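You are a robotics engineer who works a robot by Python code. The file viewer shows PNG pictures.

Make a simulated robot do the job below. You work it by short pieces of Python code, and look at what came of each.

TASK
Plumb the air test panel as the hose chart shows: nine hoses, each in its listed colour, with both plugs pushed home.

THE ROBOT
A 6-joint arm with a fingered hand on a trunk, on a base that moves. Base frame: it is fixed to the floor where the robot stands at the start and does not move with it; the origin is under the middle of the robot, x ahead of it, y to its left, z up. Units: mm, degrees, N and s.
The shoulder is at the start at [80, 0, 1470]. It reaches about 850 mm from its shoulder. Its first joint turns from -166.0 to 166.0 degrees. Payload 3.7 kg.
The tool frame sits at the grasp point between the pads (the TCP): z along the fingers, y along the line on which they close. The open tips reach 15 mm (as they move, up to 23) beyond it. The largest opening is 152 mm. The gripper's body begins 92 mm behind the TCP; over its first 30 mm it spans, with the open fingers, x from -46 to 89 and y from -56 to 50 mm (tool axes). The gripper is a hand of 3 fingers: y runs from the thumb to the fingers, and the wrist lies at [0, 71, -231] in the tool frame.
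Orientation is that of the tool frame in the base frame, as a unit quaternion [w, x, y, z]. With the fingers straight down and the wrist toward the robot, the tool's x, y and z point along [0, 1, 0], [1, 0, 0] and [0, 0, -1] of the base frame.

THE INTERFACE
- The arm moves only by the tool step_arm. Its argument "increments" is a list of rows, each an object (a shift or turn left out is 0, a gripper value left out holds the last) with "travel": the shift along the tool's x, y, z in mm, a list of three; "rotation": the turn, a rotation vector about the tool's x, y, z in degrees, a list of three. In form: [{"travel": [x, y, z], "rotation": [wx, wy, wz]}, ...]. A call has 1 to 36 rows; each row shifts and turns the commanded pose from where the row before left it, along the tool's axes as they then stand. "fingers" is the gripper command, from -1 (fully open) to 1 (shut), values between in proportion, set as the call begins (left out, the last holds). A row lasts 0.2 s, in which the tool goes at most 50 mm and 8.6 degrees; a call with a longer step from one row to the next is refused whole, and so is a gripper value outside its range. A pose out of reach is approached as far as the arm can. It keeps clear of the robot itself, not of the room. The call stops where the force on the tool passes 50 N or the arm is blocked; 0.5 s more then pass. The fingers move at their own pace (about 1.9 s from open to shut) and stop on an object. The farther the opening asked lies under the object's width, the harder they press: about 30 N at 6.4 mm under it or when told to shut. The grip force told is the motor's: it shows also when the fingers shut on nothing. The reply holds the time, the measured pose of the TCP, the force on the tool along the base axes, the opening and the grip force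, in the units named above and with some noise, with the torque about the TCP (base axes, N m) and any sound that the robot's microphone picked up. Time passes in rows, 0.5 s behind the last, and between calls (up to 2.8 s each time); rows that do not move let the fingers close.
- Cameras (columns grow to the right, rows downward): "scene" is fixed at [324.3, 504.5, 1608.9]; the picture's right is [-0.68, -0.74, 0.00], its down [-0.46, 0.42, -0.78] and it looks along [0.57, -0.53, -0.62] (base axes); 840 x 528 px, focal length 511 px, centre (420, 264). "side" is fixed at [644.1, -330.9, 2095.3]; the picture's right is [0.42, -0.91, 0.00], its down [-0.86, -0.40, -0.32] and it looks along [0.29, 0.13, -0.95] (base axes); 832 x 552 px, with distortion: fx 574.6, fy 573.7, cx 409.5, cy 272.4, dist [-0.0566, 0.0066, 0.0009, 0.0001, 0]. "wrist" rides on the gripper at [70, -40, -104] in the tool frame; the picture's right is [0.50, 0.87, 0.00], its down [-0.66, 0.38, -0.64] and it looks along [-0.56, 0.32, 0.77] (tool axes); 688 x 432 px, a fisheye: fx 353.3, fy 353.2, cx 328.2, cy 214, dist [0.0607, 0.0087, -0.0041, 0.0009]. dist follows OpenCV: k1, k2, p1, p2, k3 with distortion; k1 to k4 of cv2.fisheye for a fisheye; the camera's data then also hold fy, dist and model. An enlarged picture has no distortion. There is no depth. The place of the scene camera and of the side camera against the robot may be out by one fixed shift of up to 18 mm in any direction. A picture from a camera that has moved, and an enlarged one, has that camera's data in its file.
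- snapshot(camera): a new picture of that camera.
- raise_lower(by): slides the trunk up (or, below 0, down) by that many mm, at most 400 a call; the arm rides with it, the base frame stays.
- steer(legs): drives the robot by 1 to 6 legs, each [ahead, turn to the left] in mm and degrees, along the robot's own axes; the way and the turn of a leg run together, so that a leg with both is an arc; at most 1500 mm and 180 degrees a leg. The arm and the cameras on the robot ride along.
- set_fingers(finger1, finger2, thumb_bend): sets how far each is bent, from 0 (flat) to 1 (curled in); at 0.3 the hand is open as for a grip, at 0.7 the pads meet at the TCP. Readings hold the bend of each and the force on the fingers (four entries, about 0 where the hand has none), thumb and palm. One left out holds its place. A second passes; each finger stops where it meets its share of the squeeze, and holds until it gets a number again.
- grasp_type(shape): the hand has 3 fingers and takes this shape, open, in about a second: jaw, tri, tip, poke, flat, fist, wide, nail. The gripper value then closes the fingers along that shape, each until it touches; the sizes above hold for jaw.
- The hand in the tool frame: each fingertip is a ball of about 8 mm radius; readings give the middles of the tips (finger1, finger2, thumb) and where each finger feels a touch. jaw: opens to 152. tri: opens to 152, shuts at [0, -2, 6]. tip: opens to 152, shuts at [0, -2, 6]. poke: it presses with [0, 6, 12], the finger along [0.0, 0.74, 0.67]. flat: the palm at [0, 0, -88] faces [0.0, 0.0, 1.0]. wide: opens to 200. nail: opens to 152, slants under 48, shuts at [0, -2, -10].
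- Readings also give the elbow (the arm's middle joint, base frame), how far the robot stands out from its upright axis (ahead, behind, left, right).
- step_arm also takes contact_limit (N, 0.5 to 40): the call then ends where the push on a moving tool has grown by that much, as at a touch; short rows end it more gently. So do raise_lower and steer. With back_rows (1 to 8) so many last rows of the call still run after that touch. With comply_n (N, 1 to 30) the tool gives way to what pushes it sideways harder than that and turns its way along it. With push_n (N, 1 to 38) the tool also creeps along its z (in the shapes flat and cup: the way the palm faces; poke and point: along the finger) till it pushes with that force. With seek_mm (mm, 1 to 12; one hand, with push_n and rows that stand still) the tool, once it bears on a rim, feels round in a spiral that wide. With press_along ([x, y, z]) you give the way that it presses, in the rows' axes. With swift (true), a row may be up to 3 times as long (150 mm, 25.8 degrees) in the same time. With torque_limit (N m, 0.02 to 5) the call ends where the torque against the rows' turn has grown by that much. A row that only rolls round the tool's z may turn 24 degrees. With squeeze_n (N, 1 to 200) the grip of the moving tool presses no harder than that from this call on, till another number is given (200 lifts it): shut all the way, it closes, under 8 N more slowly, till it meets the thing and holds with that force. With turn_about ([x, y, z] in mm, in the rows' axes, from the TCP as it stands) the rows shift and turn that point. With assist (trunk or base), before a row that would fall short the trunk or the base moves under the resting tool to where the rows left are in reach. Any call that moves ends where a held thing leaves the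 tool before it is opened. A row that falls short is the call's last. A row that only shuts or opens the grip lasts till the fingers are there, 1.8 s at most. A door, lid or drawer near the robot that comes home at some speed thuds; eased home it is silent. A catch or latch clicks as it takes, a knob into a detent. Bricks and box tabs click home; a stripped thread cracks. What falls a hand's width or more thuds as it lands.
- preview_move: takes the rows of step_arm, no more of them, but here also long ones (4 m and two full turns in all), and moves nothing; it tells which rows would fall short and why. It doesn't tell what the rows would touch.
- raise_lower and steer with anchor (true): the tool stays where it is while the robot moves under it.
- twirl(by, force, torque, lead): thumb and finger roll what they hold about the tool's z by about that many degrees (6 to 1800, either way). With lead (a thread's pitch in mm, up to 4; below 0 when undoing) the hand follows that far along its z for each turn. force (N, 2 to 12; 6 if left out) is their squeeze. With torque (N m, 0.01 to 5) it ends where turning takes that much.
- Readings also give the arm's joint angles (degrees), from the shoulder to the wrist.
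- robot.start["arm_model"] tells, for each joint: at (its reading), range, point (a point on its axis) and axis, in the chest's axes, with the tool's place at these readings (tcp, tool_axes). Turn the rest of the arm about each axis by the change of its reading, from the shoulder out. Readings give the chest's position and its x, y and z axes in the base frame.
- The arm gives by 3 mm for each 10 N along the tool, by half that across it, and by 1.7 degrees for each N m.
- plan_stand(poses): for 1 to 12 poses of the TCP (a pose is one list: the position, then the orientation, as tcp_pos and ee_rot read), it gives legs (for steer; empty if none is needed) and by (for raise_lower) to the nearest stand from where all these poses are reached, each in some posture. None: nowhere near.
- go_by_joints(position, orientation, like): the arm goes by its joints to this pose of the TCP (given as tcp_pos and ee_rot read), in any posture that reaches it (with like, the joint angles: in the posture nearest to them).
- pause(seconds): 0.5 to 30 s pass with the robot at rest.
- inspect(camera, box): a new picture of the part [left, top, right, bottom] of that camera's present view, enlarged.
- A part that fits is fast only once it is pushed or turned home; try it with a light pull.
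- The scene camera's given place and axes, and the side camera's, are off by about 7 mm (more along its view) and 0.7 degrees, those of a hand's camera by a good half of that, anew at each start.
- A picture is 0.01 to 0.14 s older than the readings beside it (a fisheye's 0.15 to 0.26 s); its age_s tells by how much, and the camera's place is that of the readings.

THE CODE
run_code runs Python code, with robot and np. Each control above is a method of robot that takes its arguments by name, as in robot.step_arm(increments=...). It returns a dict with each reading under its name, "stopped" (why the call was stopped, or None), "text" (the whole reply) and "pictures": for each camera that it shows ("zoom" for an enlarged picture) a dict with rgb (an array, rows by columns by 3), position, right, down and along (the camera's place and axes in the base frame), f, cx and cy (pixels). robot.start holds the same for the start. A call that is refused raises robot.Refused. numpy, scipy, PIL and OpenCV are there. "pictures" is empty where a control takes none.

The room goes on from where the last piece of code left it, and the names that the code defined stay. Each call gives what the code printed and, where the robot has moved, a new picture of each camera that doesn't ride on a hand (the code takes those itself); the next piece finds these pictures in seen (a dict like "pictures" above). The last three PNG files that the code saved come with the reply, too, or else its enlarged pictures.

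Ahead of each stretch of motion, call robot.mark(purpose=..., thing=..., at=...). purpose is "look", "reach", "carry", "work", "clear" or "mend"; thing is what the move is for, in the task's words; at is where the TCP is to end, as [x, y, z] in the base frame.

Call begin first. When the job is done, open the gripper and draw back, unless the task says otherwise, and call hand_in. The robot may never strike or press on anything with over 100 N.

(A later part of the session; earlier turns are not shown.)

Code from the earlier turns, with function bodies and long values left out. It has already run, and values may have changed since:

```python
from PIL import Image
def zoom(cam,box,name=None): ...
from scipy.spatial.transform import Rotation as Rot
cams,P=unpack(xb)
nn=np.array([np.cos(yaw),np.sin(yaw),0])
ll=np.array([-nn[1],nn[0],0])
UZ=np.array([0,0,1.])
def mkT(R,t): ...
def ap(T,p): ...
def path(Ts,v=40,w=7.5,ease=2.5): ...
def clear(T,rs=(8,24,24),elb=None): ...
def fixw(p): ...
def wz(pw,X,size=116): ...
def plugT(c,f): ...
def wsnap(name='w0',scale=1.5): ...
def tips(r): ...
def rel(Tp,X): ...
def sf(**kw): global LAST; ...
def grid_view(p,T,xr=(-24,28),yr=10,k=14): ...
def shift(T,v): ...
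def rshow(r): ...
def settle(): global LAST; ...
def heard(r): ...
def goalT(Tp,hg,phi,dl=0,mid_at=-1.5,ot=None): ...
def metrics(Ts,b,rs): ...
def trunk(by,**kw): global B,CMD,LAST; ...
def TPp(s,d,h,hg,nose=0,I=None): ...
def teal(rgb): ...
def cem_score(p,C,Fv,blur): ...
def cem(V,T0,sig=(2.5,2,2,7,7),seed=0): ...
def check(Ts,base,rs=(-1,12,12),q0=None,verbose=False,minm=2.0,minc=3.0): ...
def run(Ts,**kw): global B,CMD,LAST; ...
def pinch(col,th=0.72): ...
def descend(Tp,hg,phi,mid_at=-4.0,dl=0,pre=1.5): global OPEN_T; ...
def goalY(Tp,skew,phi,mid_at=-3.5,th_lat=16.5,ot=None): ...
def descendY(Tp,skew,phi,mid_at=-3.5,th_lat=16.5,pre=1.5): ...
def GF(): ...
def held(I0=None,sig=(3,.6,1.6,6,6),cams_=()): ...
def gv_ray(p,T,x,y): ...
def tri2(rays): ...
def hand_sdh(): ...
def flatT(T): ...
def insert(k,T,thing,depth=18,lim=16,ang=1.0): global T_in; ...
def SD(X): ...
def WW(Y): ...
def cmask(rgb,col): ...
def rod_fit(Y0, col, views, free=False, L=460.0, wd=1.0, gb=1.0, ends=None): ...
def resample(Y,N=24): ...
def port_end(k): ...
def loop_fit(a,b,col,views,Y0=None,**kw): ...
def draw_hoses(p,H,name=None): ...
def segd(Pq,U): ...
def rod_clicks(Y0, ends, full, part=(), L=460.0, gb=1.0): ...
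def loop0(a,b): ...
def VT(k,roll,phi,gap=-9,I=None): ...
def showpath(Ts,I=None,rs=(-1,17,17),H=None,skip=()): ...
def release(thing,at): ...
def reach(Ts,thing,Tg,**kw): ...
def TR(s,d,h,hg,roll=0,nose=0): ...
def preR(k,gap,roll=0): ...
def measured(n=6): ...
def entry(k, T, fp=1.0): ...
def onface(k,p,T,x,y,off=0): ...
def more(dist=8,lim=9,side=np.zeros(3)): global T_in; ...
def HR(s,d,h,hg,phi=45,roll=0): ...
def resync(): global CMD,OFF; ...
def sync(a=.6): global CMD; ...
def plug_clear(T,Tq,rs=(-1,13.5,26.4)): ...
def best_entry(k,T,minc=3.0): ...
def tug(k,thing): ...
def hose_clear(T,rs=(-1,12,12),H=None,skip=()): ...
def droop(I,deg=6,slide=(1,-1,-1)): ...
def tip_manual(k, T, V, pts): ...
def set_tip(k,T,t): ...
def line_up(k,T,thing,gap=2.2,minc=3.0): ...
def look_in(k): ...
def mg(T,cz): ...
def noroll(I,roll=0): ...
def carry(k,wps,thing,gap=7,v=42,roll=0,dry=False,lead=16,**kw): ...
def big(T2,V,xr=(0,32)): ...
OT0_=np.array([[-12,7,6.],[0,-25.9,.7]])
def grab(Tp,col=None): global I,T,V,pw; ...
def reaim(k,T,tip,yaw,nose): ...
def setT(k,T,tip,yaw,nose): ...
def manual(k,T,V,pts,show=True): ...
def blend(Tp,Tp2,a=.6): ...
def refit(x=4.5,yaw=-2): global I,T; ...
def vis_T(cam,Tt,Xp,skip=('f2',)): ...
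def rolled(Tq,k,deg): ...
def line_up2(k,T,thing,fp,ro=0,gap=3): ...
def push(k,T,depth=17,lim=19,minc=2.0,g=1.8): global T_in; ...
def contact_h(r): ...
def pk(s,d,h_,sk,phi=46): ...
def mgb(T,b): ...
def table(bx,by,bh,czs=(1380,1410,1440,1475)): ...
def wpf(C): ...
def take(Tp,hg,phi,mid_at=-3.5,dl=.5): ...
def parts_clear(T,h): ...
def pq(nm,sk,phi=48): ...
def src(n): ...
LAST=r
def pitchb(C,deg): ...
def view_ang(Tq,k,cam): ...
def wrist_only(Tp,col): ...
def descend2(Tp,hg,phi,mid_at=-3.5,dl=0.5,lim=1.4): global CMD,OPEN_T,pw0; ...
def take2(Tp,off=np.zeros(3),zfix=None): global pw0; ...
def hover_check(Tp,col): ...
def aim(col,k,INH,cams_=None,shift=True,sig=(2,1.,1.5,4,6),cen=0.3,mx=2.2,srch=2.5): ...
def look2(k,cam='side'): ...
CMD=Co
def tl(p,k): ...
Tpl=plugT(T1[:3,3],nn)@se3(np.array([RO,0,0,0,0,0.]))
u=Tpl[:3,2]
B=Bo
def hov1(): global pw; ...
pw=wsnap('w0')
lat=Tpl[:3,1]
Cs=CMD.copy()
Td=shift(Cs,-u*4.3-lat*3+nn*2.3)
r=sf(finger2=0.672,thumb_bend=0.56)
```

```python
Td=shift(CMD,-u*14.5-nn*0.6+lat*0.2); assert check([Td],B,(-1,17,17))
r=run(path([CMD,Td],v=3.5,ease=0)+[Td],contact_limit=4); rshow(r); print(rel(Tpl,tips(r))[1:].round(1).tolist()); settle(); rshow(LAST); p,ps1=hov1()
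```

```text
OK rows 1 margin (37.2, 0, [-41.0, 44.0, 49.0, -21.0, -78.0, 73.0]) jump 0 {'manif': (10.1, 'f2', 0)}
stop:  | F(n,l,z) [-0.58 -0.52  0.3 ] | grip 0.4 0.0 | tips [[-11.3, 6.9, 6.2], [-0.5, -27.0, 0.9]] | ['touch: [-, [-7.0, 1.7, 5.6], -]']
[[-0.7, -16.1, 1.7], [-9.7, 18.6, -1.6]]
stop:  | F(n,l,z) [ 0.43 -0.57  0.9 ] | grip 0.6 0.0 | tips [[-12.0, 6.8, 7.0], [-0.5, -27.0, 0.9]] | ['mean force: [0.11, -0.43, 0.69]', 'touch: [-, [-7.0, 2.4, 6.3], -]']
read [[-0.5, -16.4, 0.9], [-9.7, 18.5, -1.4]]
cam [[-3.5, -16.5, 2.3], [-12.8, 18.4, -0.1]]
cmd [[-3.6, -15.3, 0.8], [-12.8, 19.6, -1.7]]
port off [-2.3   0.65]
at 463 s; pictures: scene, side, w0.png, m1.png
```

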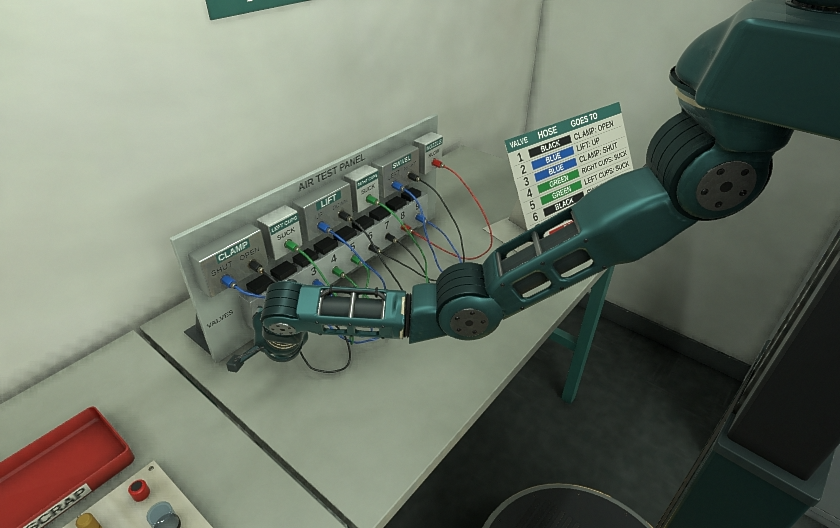

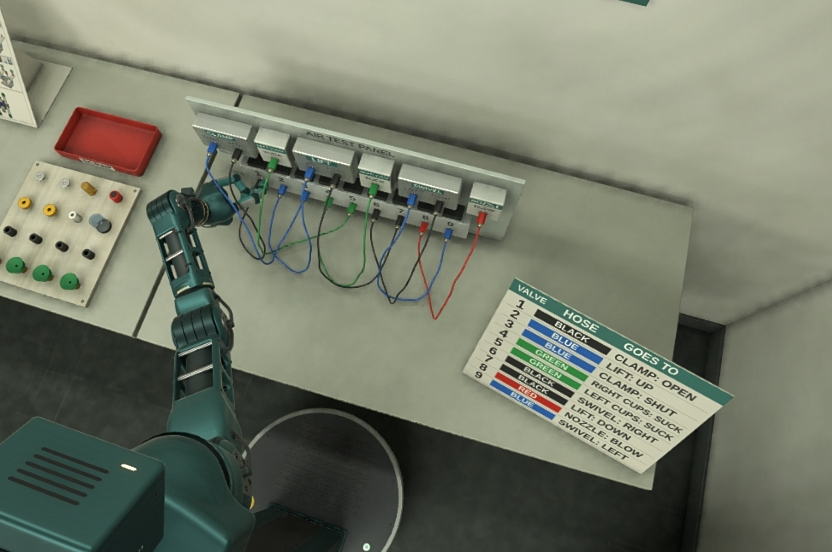

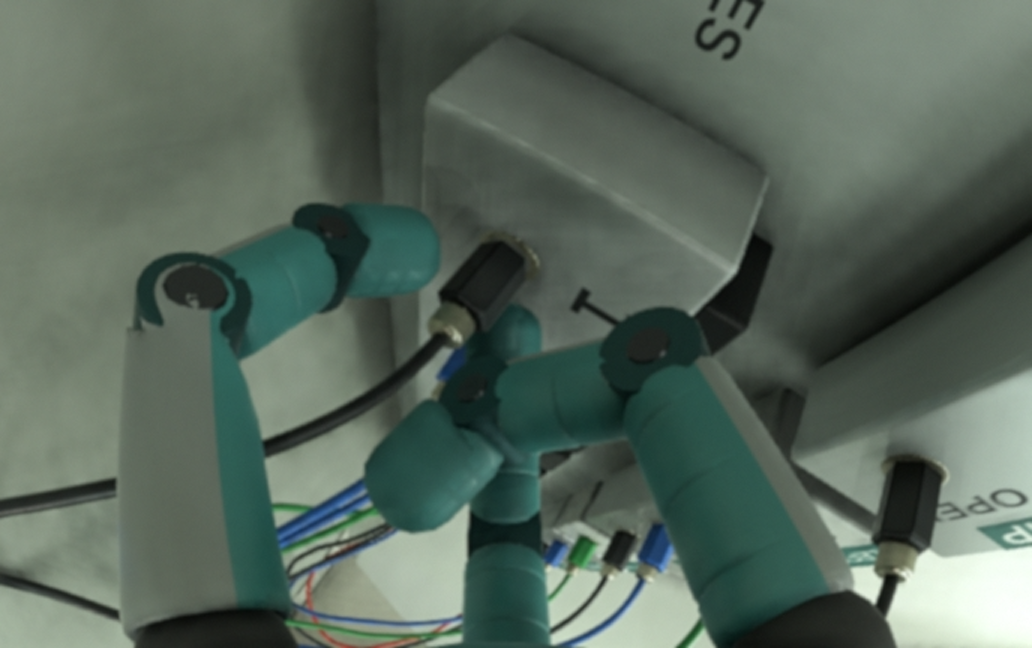

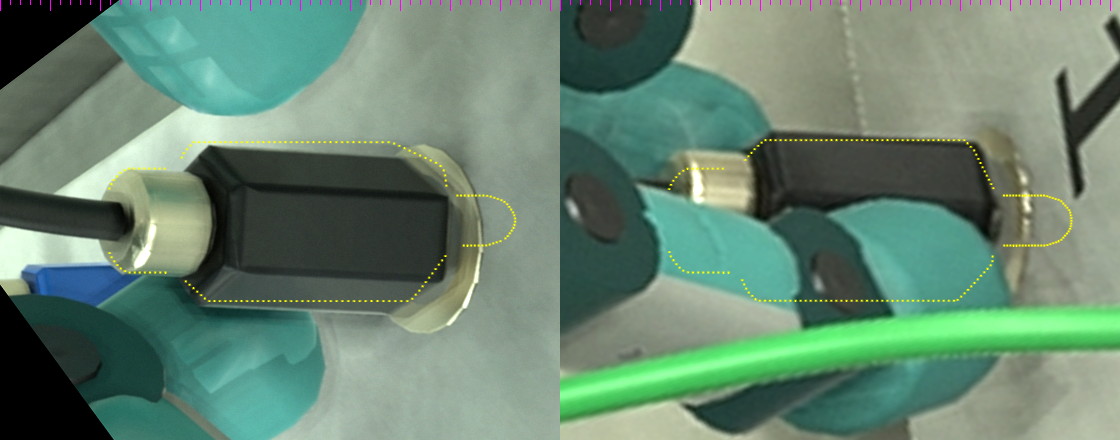

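```python
r=sf(finger2=0.78,thumb_bend=0.66); rshow(r); print(r['bend'],rel(Tpl,tips(r))[1:].round(1).tolist(),heard(r))
settle(); rshow(LAST); p,ps1=hov1(); resync()
```

```text
stop:  | F(n,l,z) [-4.65  1.36  0.2 ] | grip 14.1 20.9 | tips [[-14.8, 9.3, 6.7], [0.0, -8.7, 0.8]] | ['mean force: [-2.12, 0.28, 0.09]', 'touch: [-, [-10.6, 7.4, 4.4], [-0.8, -2.6, 1.4]]']
[1.0, 0.65, 0.69] [[-7.2, -15.1, -1.0], [-10.0, 7.9, 5.3]] []
stop:  | F(n,l,z) [-3.2   3.08 -1.5 ] | grip 13.9 21.0 | tips [[-14.8, 9.3, 6.7], [0.4, -6.7, 1.0]] | ['mean force: [-4.17, 1.69, -1.48]', 'touch: [-, [-11.3, 6.9, 4.9], [-1.2, -1.6, 1.5]]']
read [[-7.2, -15.1, -1.2], [-9.0, 6.4, 6.1]]
cam [[-7.4, -15.2, -0.2], [-9.3, 6.3, 7.1]]
cmd [[-4.5, -18.9, 0.0], [-6.2, 2.7, 7.3]]
port off [-1.68  2.75]
offset [-2.8  1.9 -3.5] [-0.1  0.5  0.1]
at 465 s; pictures: scene, side, w0.png, m1.png
```

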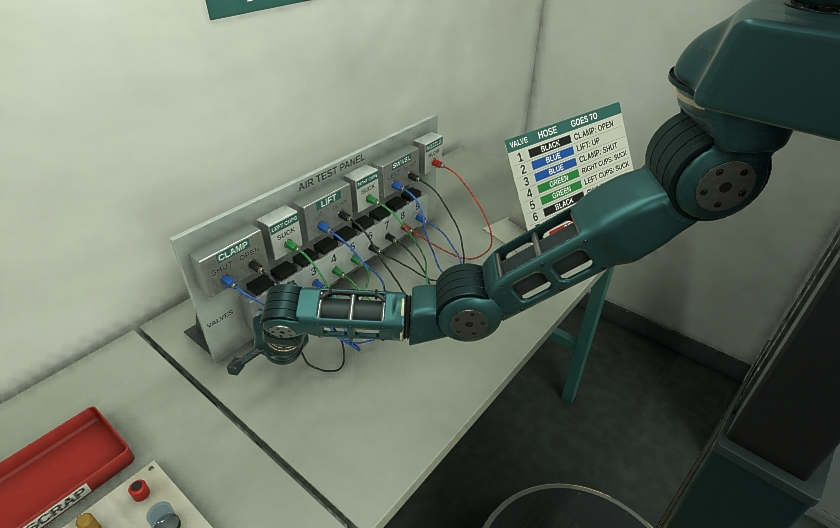

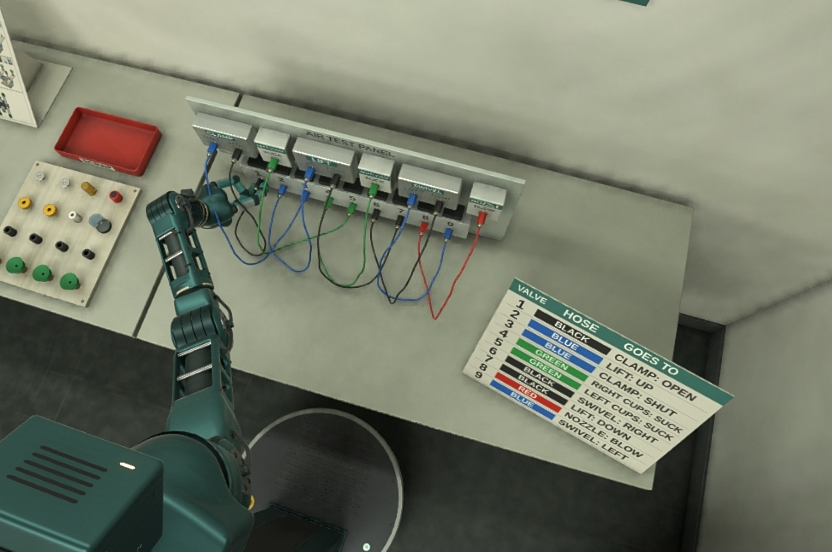

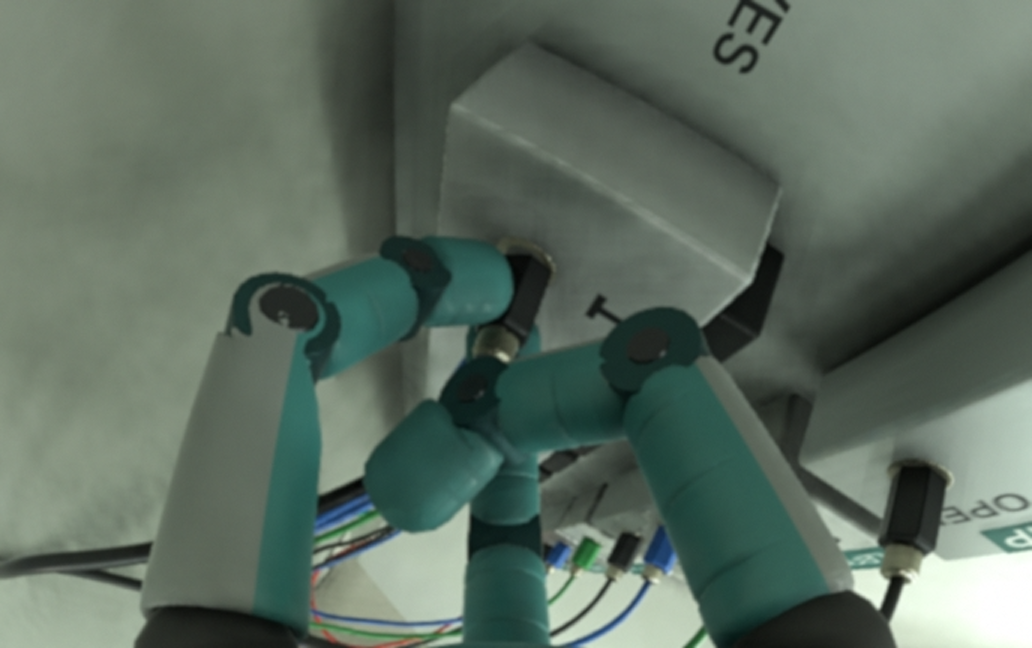

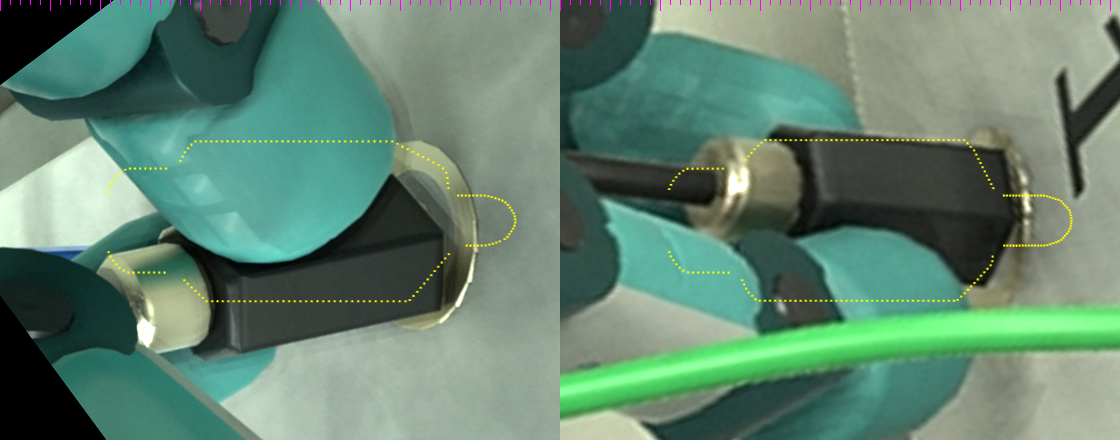

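```python
C=CMD.copy(); r=run([shift(C,(-UZ*7+ll*1.3)*a) for a in(.25,.5,.75,1,1)]); rshow(r); settle(); rshow(LAST); print(LAST['bend']); p,ps1=hov1(); resync()
```

```text
stop:  | F(n,l,z) [-2.43  0.65 -0.5 ] | grip 13.7 17.5 | tips [[-16.3, 9.6, 7.5], [0.0, -2.0, -2.0]] | ['touch: [-, [-11.5, 7.8, 5.0], [-1.2, 3.1, 0.4]]']
stop:  | F(n,l,z) [-2.75  2.    0.2 ] | grip 13.6 17.4 | tips [[-16.3, 9.6, 7.5], [0.0, -2.0, -2.0]] | ['mean force: [-2.89, 1.21, -0.1]', 'touch: [-, [-11.4, 7.7, 5.3], [-2.1, 2.5, 0.5]]']
[1.0, 0.64, 0.7]
read [[-6.3, -12.0, -7.8], [-9.1, 6.3, 4.3]]
cam [[-5.7, -13.1, -6.1], [-8.6, 5.2, 6.0]]
cmd [[-4.5, -14.1, -5.5], [-7.4, 4.2, 6.6]]
port off [-0.02  3.25]
offset [-1.8 -0.1 -3.1] [ 0.   0.3 -0.1]
at 467 s; pictures: scene, side, w0.png, m1.png
```

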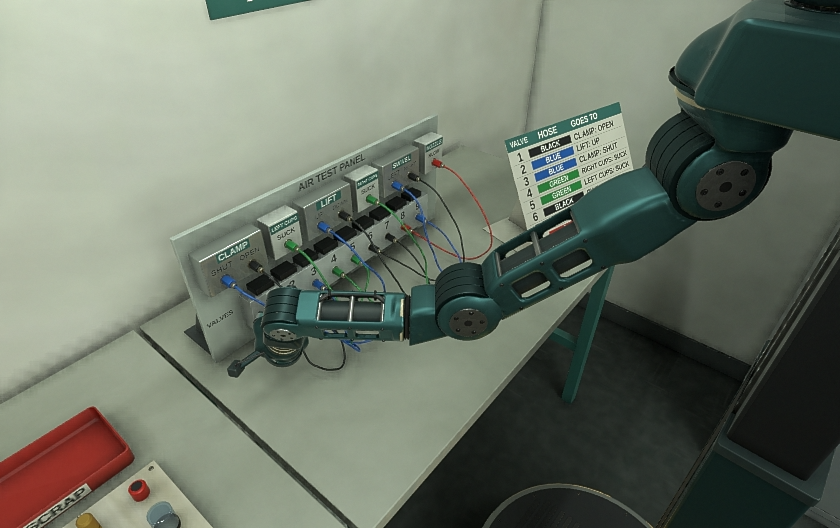

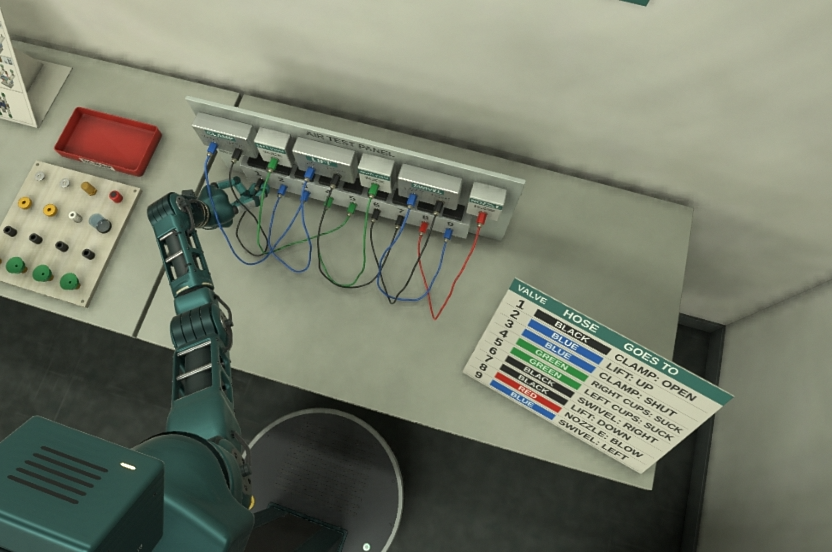

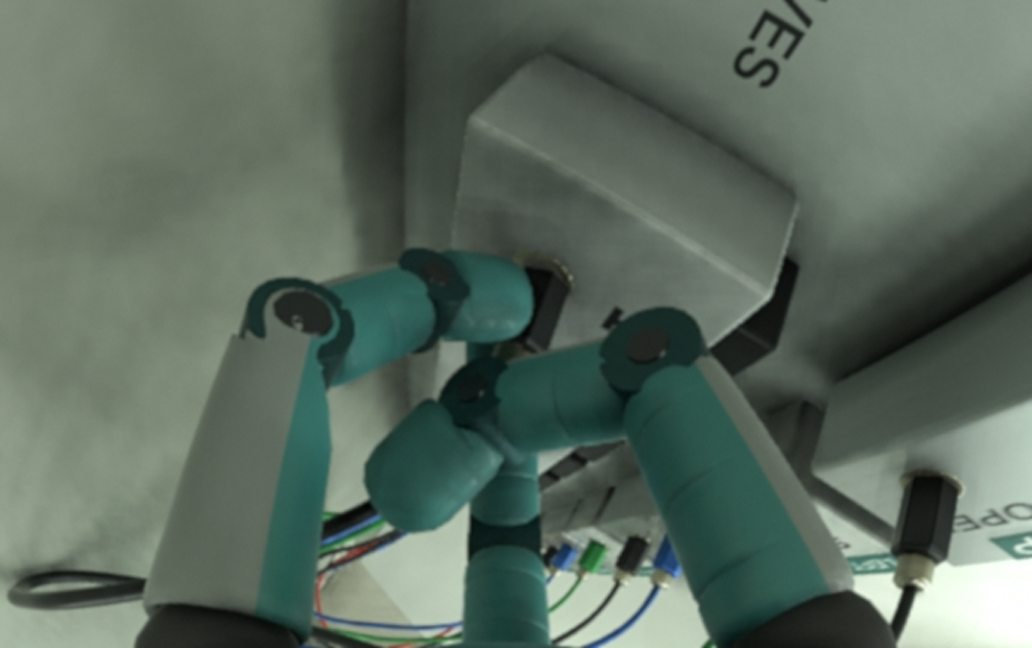

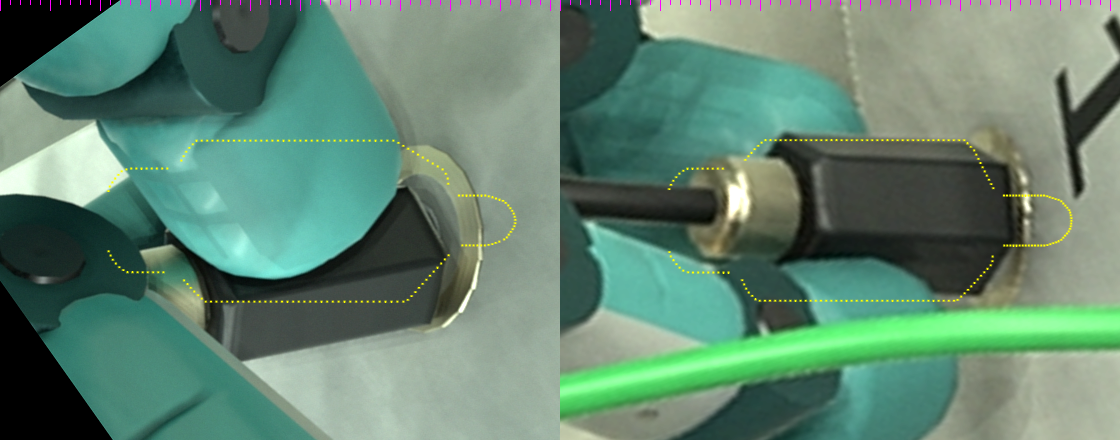

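```python
FK=np.array([[-10.3,6.0,4.9],[0.3,-12.6,4.7]])   # tips with f2 .69, thumb .675
def forkT(x,y=0,z=0):
    Tt=Td.copy(); Tt[:3,3]+=ap(Tpl,[x,y,z])-ap(Tt,FK).mean(0); return Tt
Tf=forkT(-30,0.3,-0.5); print(rel(Tpl,ap(Tf,FK)).round(1),clear(Tf,(-1,14,20)),{n:v for n,v in hose_clear(Tf,(-1,14,20)).items() if v[0]<12})
robot.mark(purpose='mend',thing='set the fingertips behind the black plug in valve 1',at=[float(a) for a in Tf[:3,3]])
r=sf(finger2=0.65,thumb_bend=0.57); rshow(r); print(r['bend'])
Ts=path([CMD,shift(Td,-lat*1.5-nn*3),shift(Tf,-lat*3.5)],v=6,ease=0); r=run(Ts+Ts[-1:],contact_limit=4); rshow(r); settle(); rshow(LAST); print(LAST['bend']); p,ps1=hov1(); resync()
```

```text
[[-29.8 -10.4  -0.4]
 [-30.2  11.   -0.6]] {'manif': (34.4, 'f2'), 'solen': (51.9, 'f1'), 'upper': (75.9, 'f1'), 'plate': (73.4, 'f2'), 'table': (31.7, 'th'), 'chart': (548.6, 'f2')} {'3': (-24, 'palm', 320), '1': (2, 'th', 26), 'P1': (6, 'f2')}
stop:  | F(n,l,z) [-1.04 -3.08  0.8 ] | grip 3.0 0.0 | tips [[-13.8, 8.9, 8.5], [-0.3, -28.2, 1.4]] | ['mean force: [-0.91, -0.91, 0.04]', 'touch: [-, [-8.2, 7.5, 5.8], -]']
[1.0, 0.65, 0.57]
stop:  | F(n,l,z) [0.51 0.03 0.4 ] | grip 0.1 0.1 | tips [[-15.5, 8.2, 5.7], [0.4, -27.2, -0.1]] | []
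stop:  | F(n,l,z) [0.58 0.52 0.4 ] | grip 0.0 0.0 | tips [[-15.5, 8.2, 5.7], [0.4, -27.2, -0.1]] | ['mean force: [0.13, 0.17, 0.04]']
[1.0, 0.65, 0.57]
read [[-30.2, -17.0, -3.5], [-37.5, 21.6, -3.7]]
cam [[-31.6, -17.4, -1.0], [-38.9, 21.2, -1.2]]
cmd [[-31.1, -18.5, -3.5], [-38.4, 20.1, -3.8]]
port off [-1.74  2.31]
offset [ 0.9  1.1 -1. ] [-0.   0.   0.1]
at 470 s; pictures: scene, side, w0.png, m1.png
```

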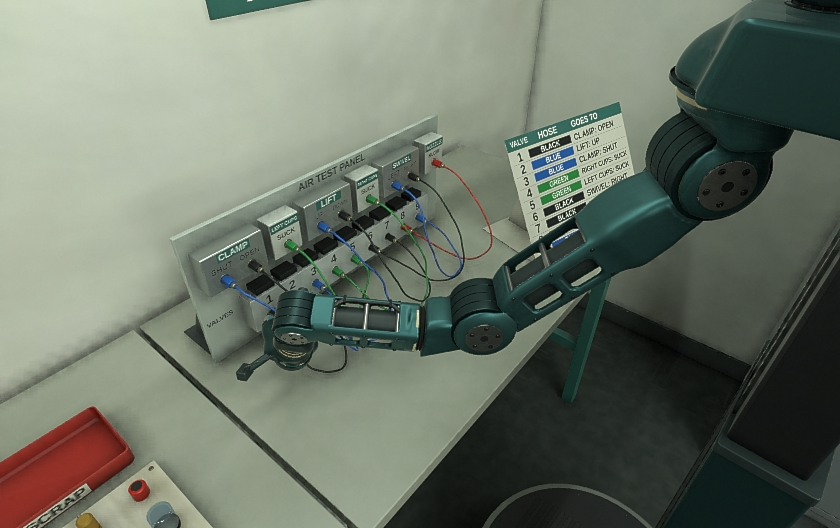

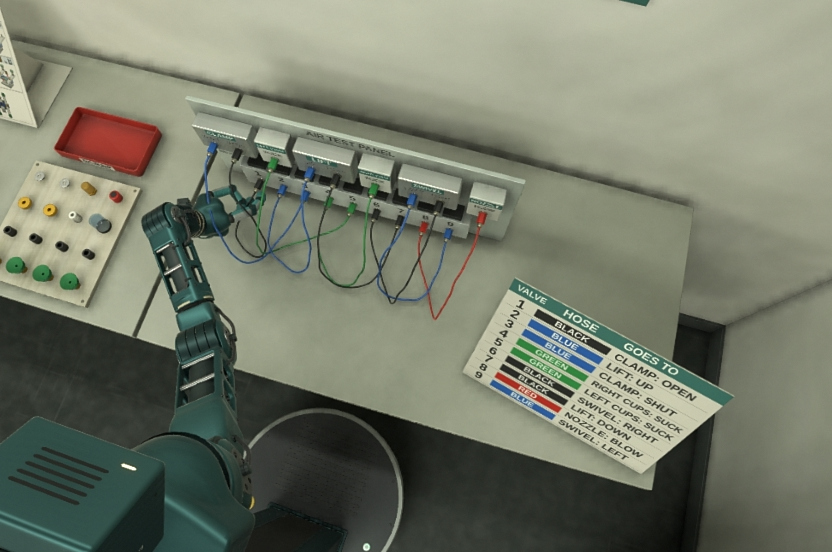

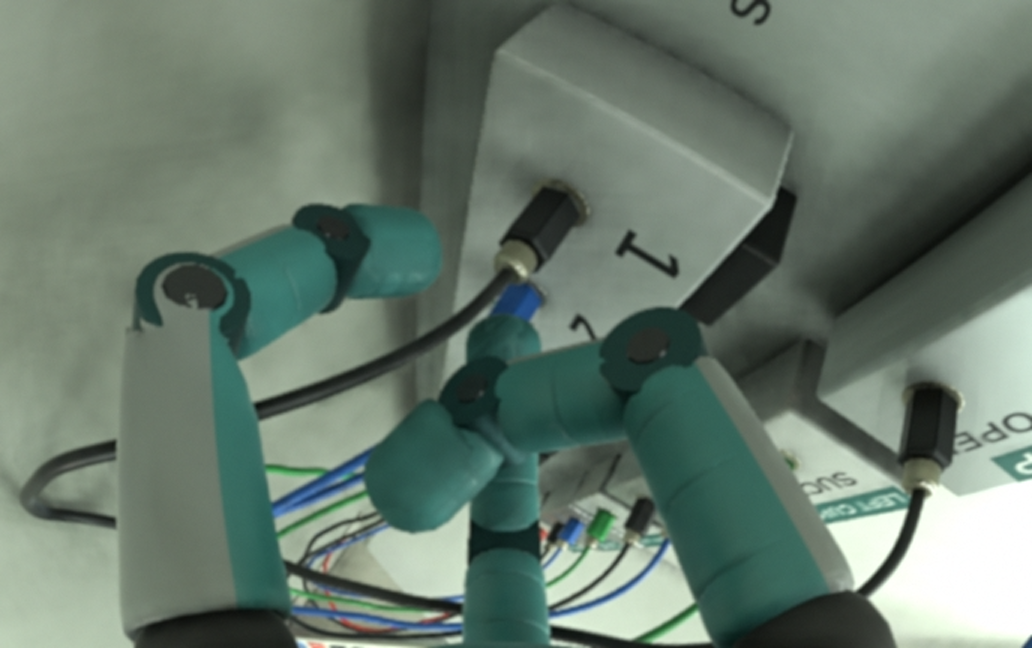

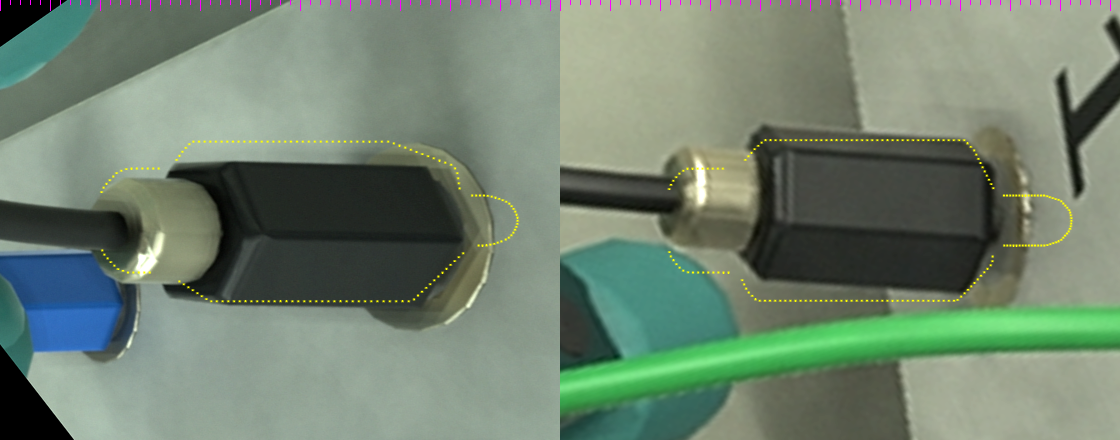

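```python
C=CMD.copy(); r=run([shift(C,(lat*4.3+u*2.8)*a) for a in(.5,1,1)]); rshow(r)
r=sf(finger2=0.69,thumb_bend=0.668); rshow(r); settle(); rshow(LAST); print(LAST['bend']); p,ps1=hov1(); resync()
Tk=plugT(P['1']-12.9*nn,nn); Image.fromarray(np.hstack([grid_view(fixw(wz(pw,P['1']-28*nn,170)),Tk,xr=(-45,16),yr=22,k=10),grid_view(ps1,Tk,xr=(-45,16),yr=22,k=10)])).save('m1.png')
```

```text
stop:  | F(n,l,z) [-0.55  0.38  0.7 ] | grip 0.0 0.0 | tips [[-15.5, 8.2, 5.7], [0.4, -27.2, -0.1]] | []
stop:  | F(n,l,z) [-1.12 -0.04  0.3 ] | grip 0.1 0.0 | tips [[-9.8, 6.5, 7.6], [0.1, -10.7, 0.9]] | ['mean force: [-0.38, -0.35, -0.14]']
stop:  | F(n,l,z) [-0.59 -0.62  0.9 ] | grip 0.0 0.1 | tips [[-9.8, 6.5, 7.6], [0.1, -10.7, 0.9]] | ['mean force: [-0.92, -0.18, -0.12]']
[1.0, 0.68, 0.67]
read [[-28.1, -8.0, 1.6], [-33.7, 11.9, 5.4]]
cam [[-27.7, -9.9, 3.0], [-33.3, 9.9, 6.6]]
cmd [[-27.2, -9.8, 1.4], [-32.8, 10.1, 5.1]]
port off [-3.05  0.85]
offset [-0.9  1.5 -1. ] [0.2 0.  0. ]
at 472 s; pictures: scene, side, w0.png, m1.png
```

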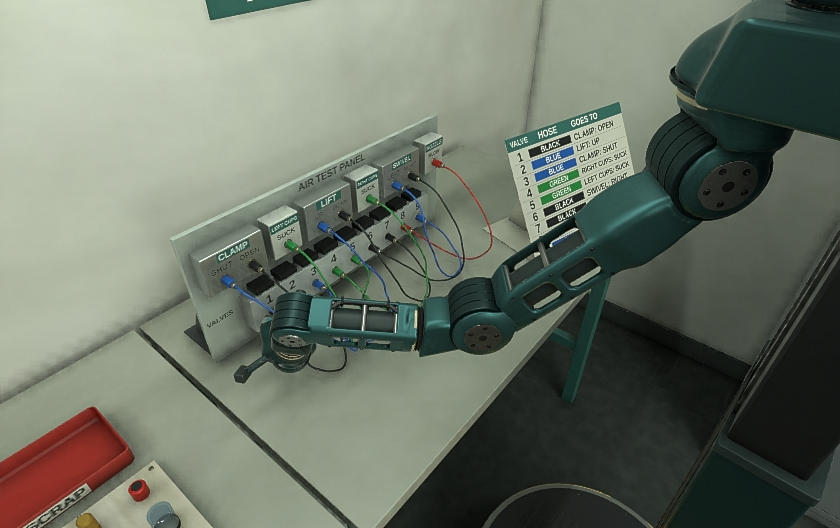

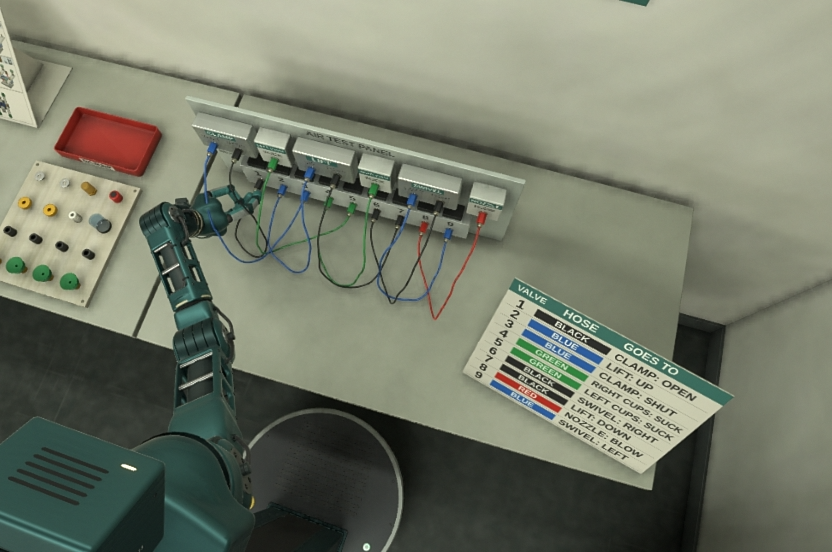

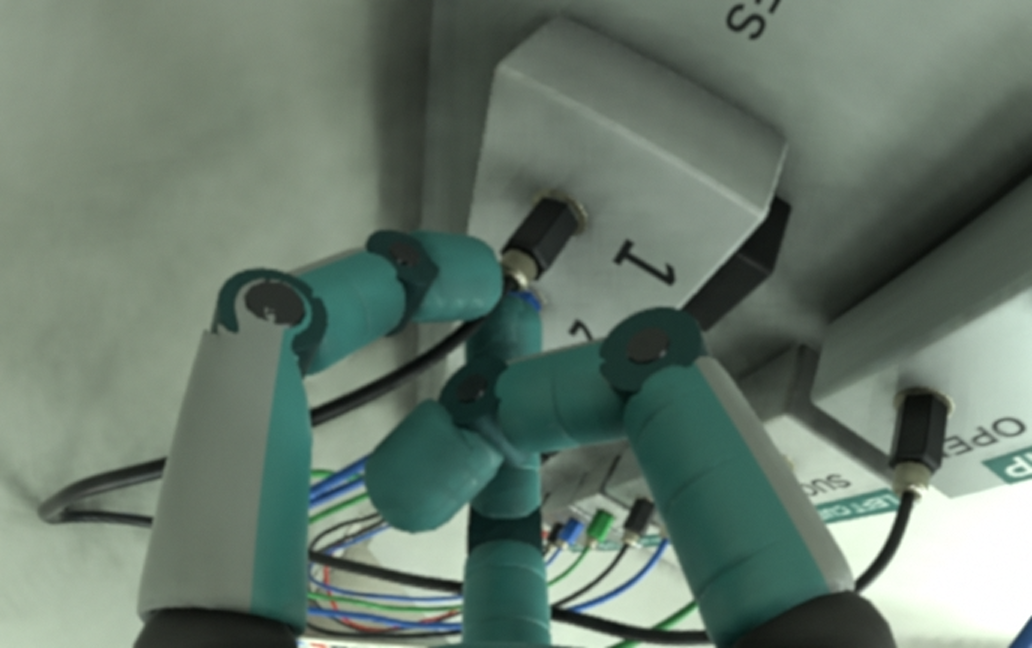

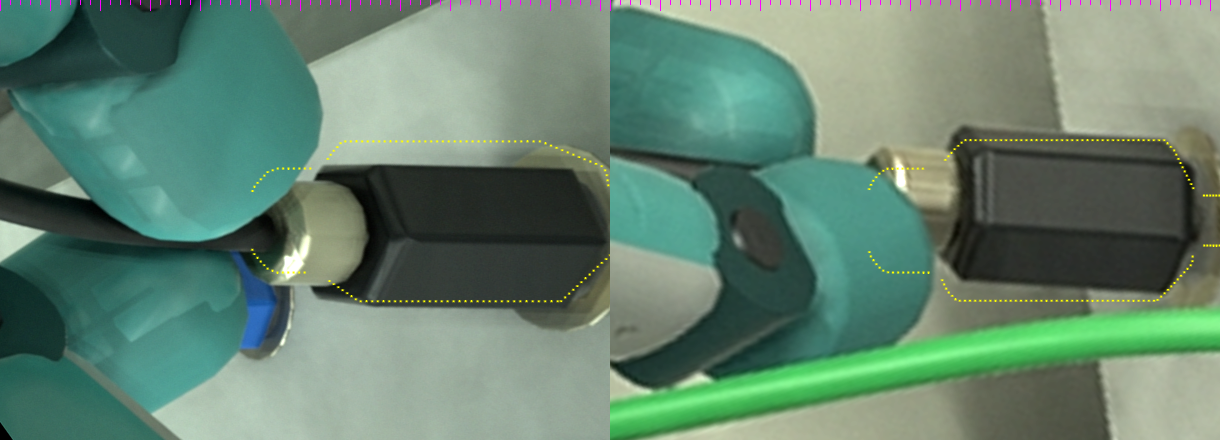

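```python
tp=np.array(LAST['fingertips'][1:]); m=ap(CMD,tp).mean(0)
def rot_u(C,deg): Rr=Rot.from_rotvec(np.radians(deg)*u).as_matrix(); return mkT(Rr,m-Rr@m)@C
Ta=shift(rot_u(CMD,-13),nn*2-lat*1.0-u*1.8); print(rel(Tpl,ap(Ta,tp)).round(1))
Ts=path([CMD,Ta],v=3,w=4,ease=0); Ts2=[shift(Ta,nn*a) for a in(1.5,3,4.5,6,7.5,9)]; assert check(Ts+Ts2,B,(-1,12,12))
robot.mark(purpose='mend',thing='press the black plug home again in valve 1',at=[float(a) for a in shift(Ta,nn*6)[:3,3]])
r=run(Ts); rshow(r); r=run(Ts2,contact_limit=3); rshow(r); print(heard(r)); settle(); rshow(LAST); p,ps1=hov1(); resync()
```

```text
[[-27.5 -11.2  -0.4]
 [-28.5   9.4   3.3]]
OK rows 10 margin (26.2, 9, [-45.0, 46.0, 38.0, -32.0, -70.0, 93.0]) jump 5.2 {}
stop:  | F(n,l,z) [-1.88  0.27 -0.3 ] | grip 0.1 0.0 | tips [[-9.7, 5.2, 6.4], [0.1, -10.7, 0.9]] | []
STOPPED stopped in row 6: the force on the tool changed by as much as was asked; the commanded pose now lies on the row's line, as far along as the tool got
stop: stopped in row 6: the force on the tool changed by as much a | F(n,l,z) [-1.53 -0.79 -0.7 ] | grip 4.5 1.7 | tips [[-9.7, 5.2, 6.4], [0.3, -4.3, -6.0]] | ['touch: [-, [-3.5, 3.8, 7.6], [3.9, 1.3, 2.6]]']
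[]
stop:  | F(n,l,z) [-1.74 -2.28 -0.1 ] | grip 2.7 0.0 | tips [[-9.6, 5.1, 8.5], [-0.1, -22.3, 4.9]] | ['mean force: [-2.92, -1.39, -0.59]', 'touch: [-, [-3.6, 3.6, 6.3], -]']
read [[-21.9, -10.3, -2.3], [-21.7, 18.8, -4.8]]
cam [[-22.1, -11.2, -1.9], [-21.8, 17.9, -4.5]]
cmd [[-23.6, -10.1, -2.0], [-23.4, 19.0, -4.6]]
port off [-0.39 -0.03]
offset [ 1.7 -0.3  0. ] [0.1 0.  0. ]
at 476 s; pictures: scene, side, w0.png, m1.png
```

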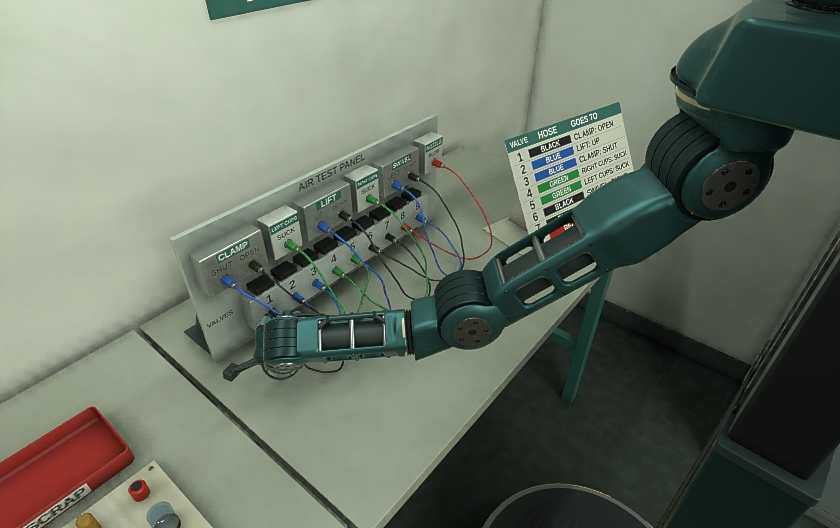

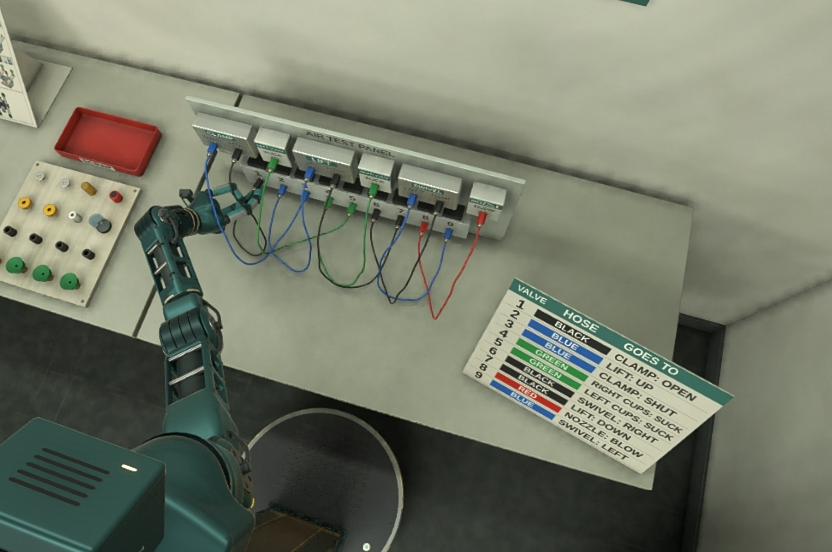

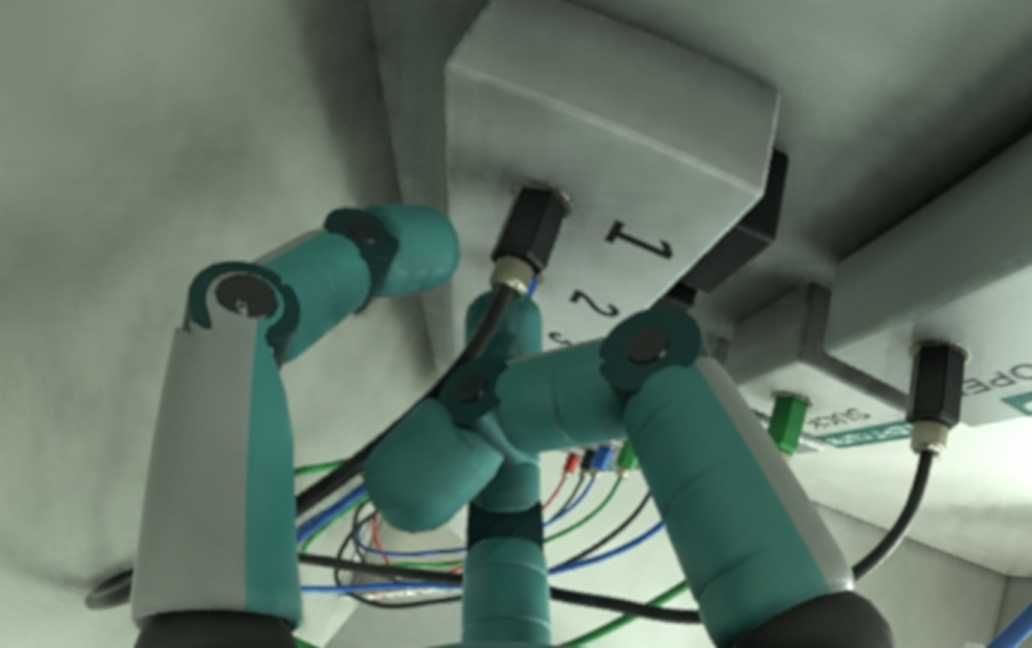

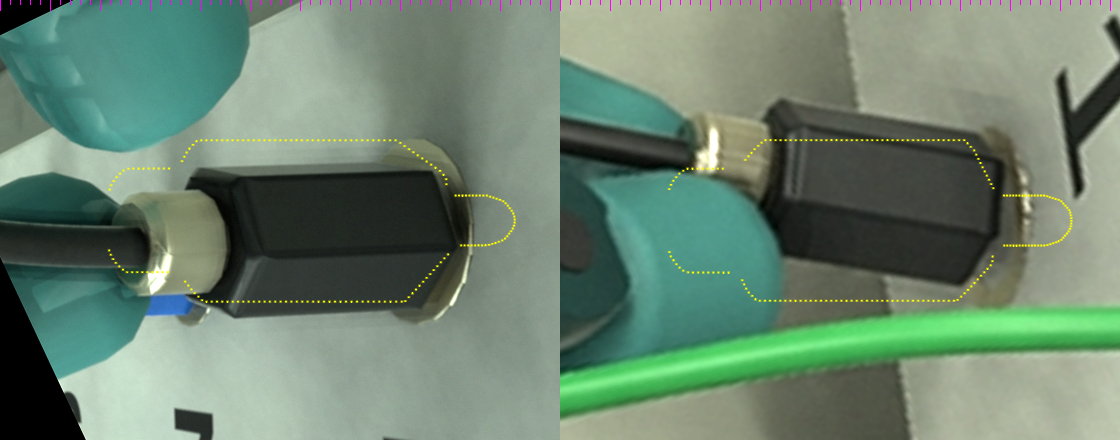

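```python
Tn=shift(Cs,-u*1.6-lat*2.4+nn*0.5)
robot.mark(purpose='mend',thing='take the black plug in valve 1',at=[float(a) for a in Tn[:3,3]])
r=sf(finger2=0.668,thumb_bend=0.575); rshow(r); print(r['bend'])
Ts=path([CMD,shift(Tn,-nn*14-lat*3.2),shift(Tn,-lat*2.2),Tn],v=5,w=4,ease=0); assert check(Ts,B,(-1,17,17))
print([rel(Tpl,ap(t,OT0_)).round(0).tolist() for t in Ts])
r=run(Ts+Ts[-1:]); rshow(r); settle(); rshow(LAST); print(LAST['bend'],LAST['touch']); p,ps1=hov1(); resync()
```

```text
stop:  | F(n,l,z) [-0.13 -0.18  0.6 ] | grip 0.1 0.0 | tips [[-14.2, 8.6, 6.2], [0.4, -26.1, 1.0]] | ['mean force: [-0.03, -0.53, -0.12]']
[1.0, 0.66, 0.58]
OK rows 7 margin (34.1, 3, [-42.0, 42.0, 55.0, -21.0, -81.0, 73.0]) jump 6.0 {'manif': (9.0, 'f2', 6)}
[[[-26.0, -14.0, 1.0], [-28.0, 21.0, -1.0]], [[-24.0, -17.0, 3.0], [-29.0, 18.0, 1.0]], [[-21.0, -19.0, 5.0], [-28.0, 16.0, 3.0]], [[-16.0, -19.0, 5.0], [-24.0, 15.0, 3.0]], [[-11.0, -19.0, 5.0], [-19.0, 15.0, 3.0]], [[-6.0, -19.0, 5.0], [-14.0, 15.0, 3.0]], [[-3.0, -16.0, 5.0], [-11.0, 18.0, 3.0]]]
stop:  | F(n,l,z) [-0.54  0.48 -0.9 ] | grip 0.0 0.1 | tips [[-14.2, 8.6, 6.2], [0.4, -26.1, 1.0]] | []
stop:  | F(n,l,z) [-0.23 -0.17 -0.9 ] | grip 0.1 0.0 | tips [[-14.2, 8.6, 6.2], [0.4, -26.1, 1.0]] | ['mean force: [-0.1, -0.21, 0.18]']
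Traceback (most recent call last):
  File "code338", line 7, in <module>
    r=run(Ts+Ts[-1:]); rshow(r); settle(); rshow(LAST); print(LAST['bend'],LAST['touch']); p,ps1=hov1(); resync()
                                                                           ~~~~^^^^^^^^^
KeyError: 'touch'
at 480 s; pictures: scene, side
```

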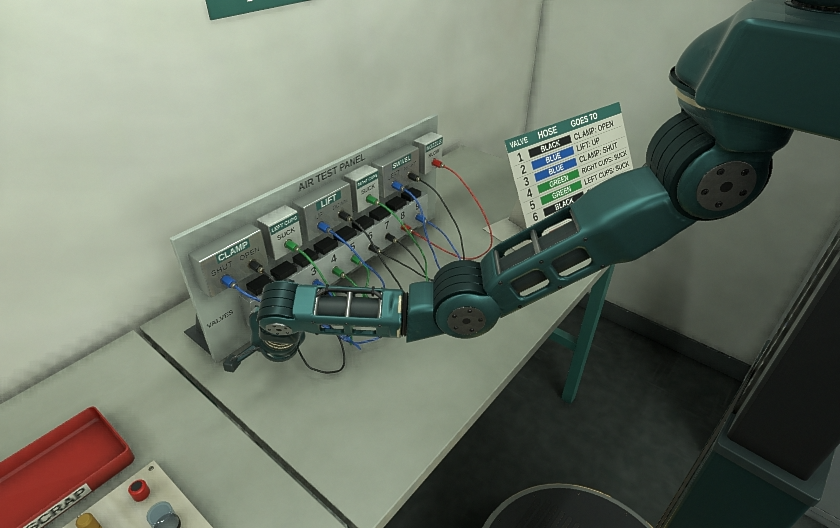

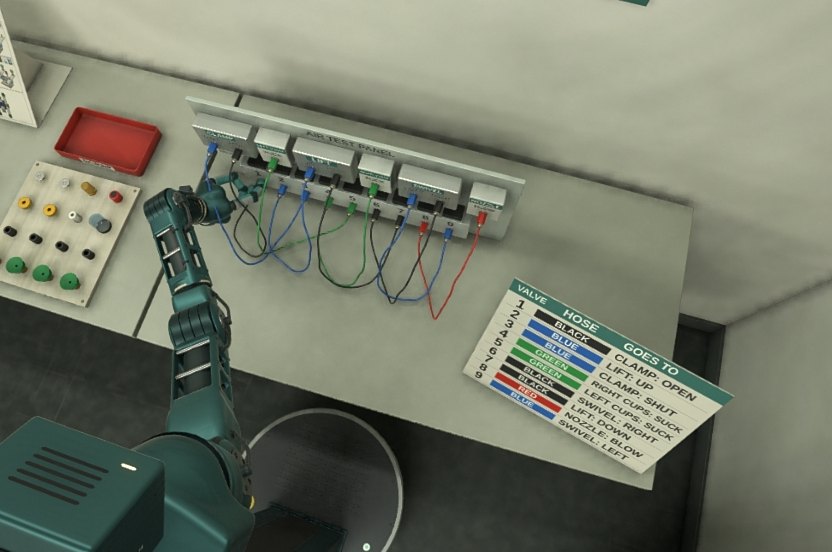

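```python
p,ps1=hov1(); resync(); print(rel(Tpl,ap(Cs,OT0_)).round(1),rel(Tpl,ap(Td,OT0_)).round(1))
```

```text
read [[-2.3, -17.8, 5.2], [-9.4, 19.5, 3.9]]
cam [[-3.0, -18.1, 7.0], [-10.3, 19.1, 5.6]]
cmd [[-3.7, -18.6, 4.4], [-10.9, 18.7, 3.2]]
port off [-3.24 -0.1 ]
offset [ 1.4  1.2 -0. ] [-0.2 -0.2  0. ]
[[ -3.7 -13.7   6.9]
 [-11.8  20.8   4.8]] [[ -4.3 -15.5   1.4]
 [-12.4  19.   -0.7]]
at 480 s; pictures: w0.png, m1.png
```

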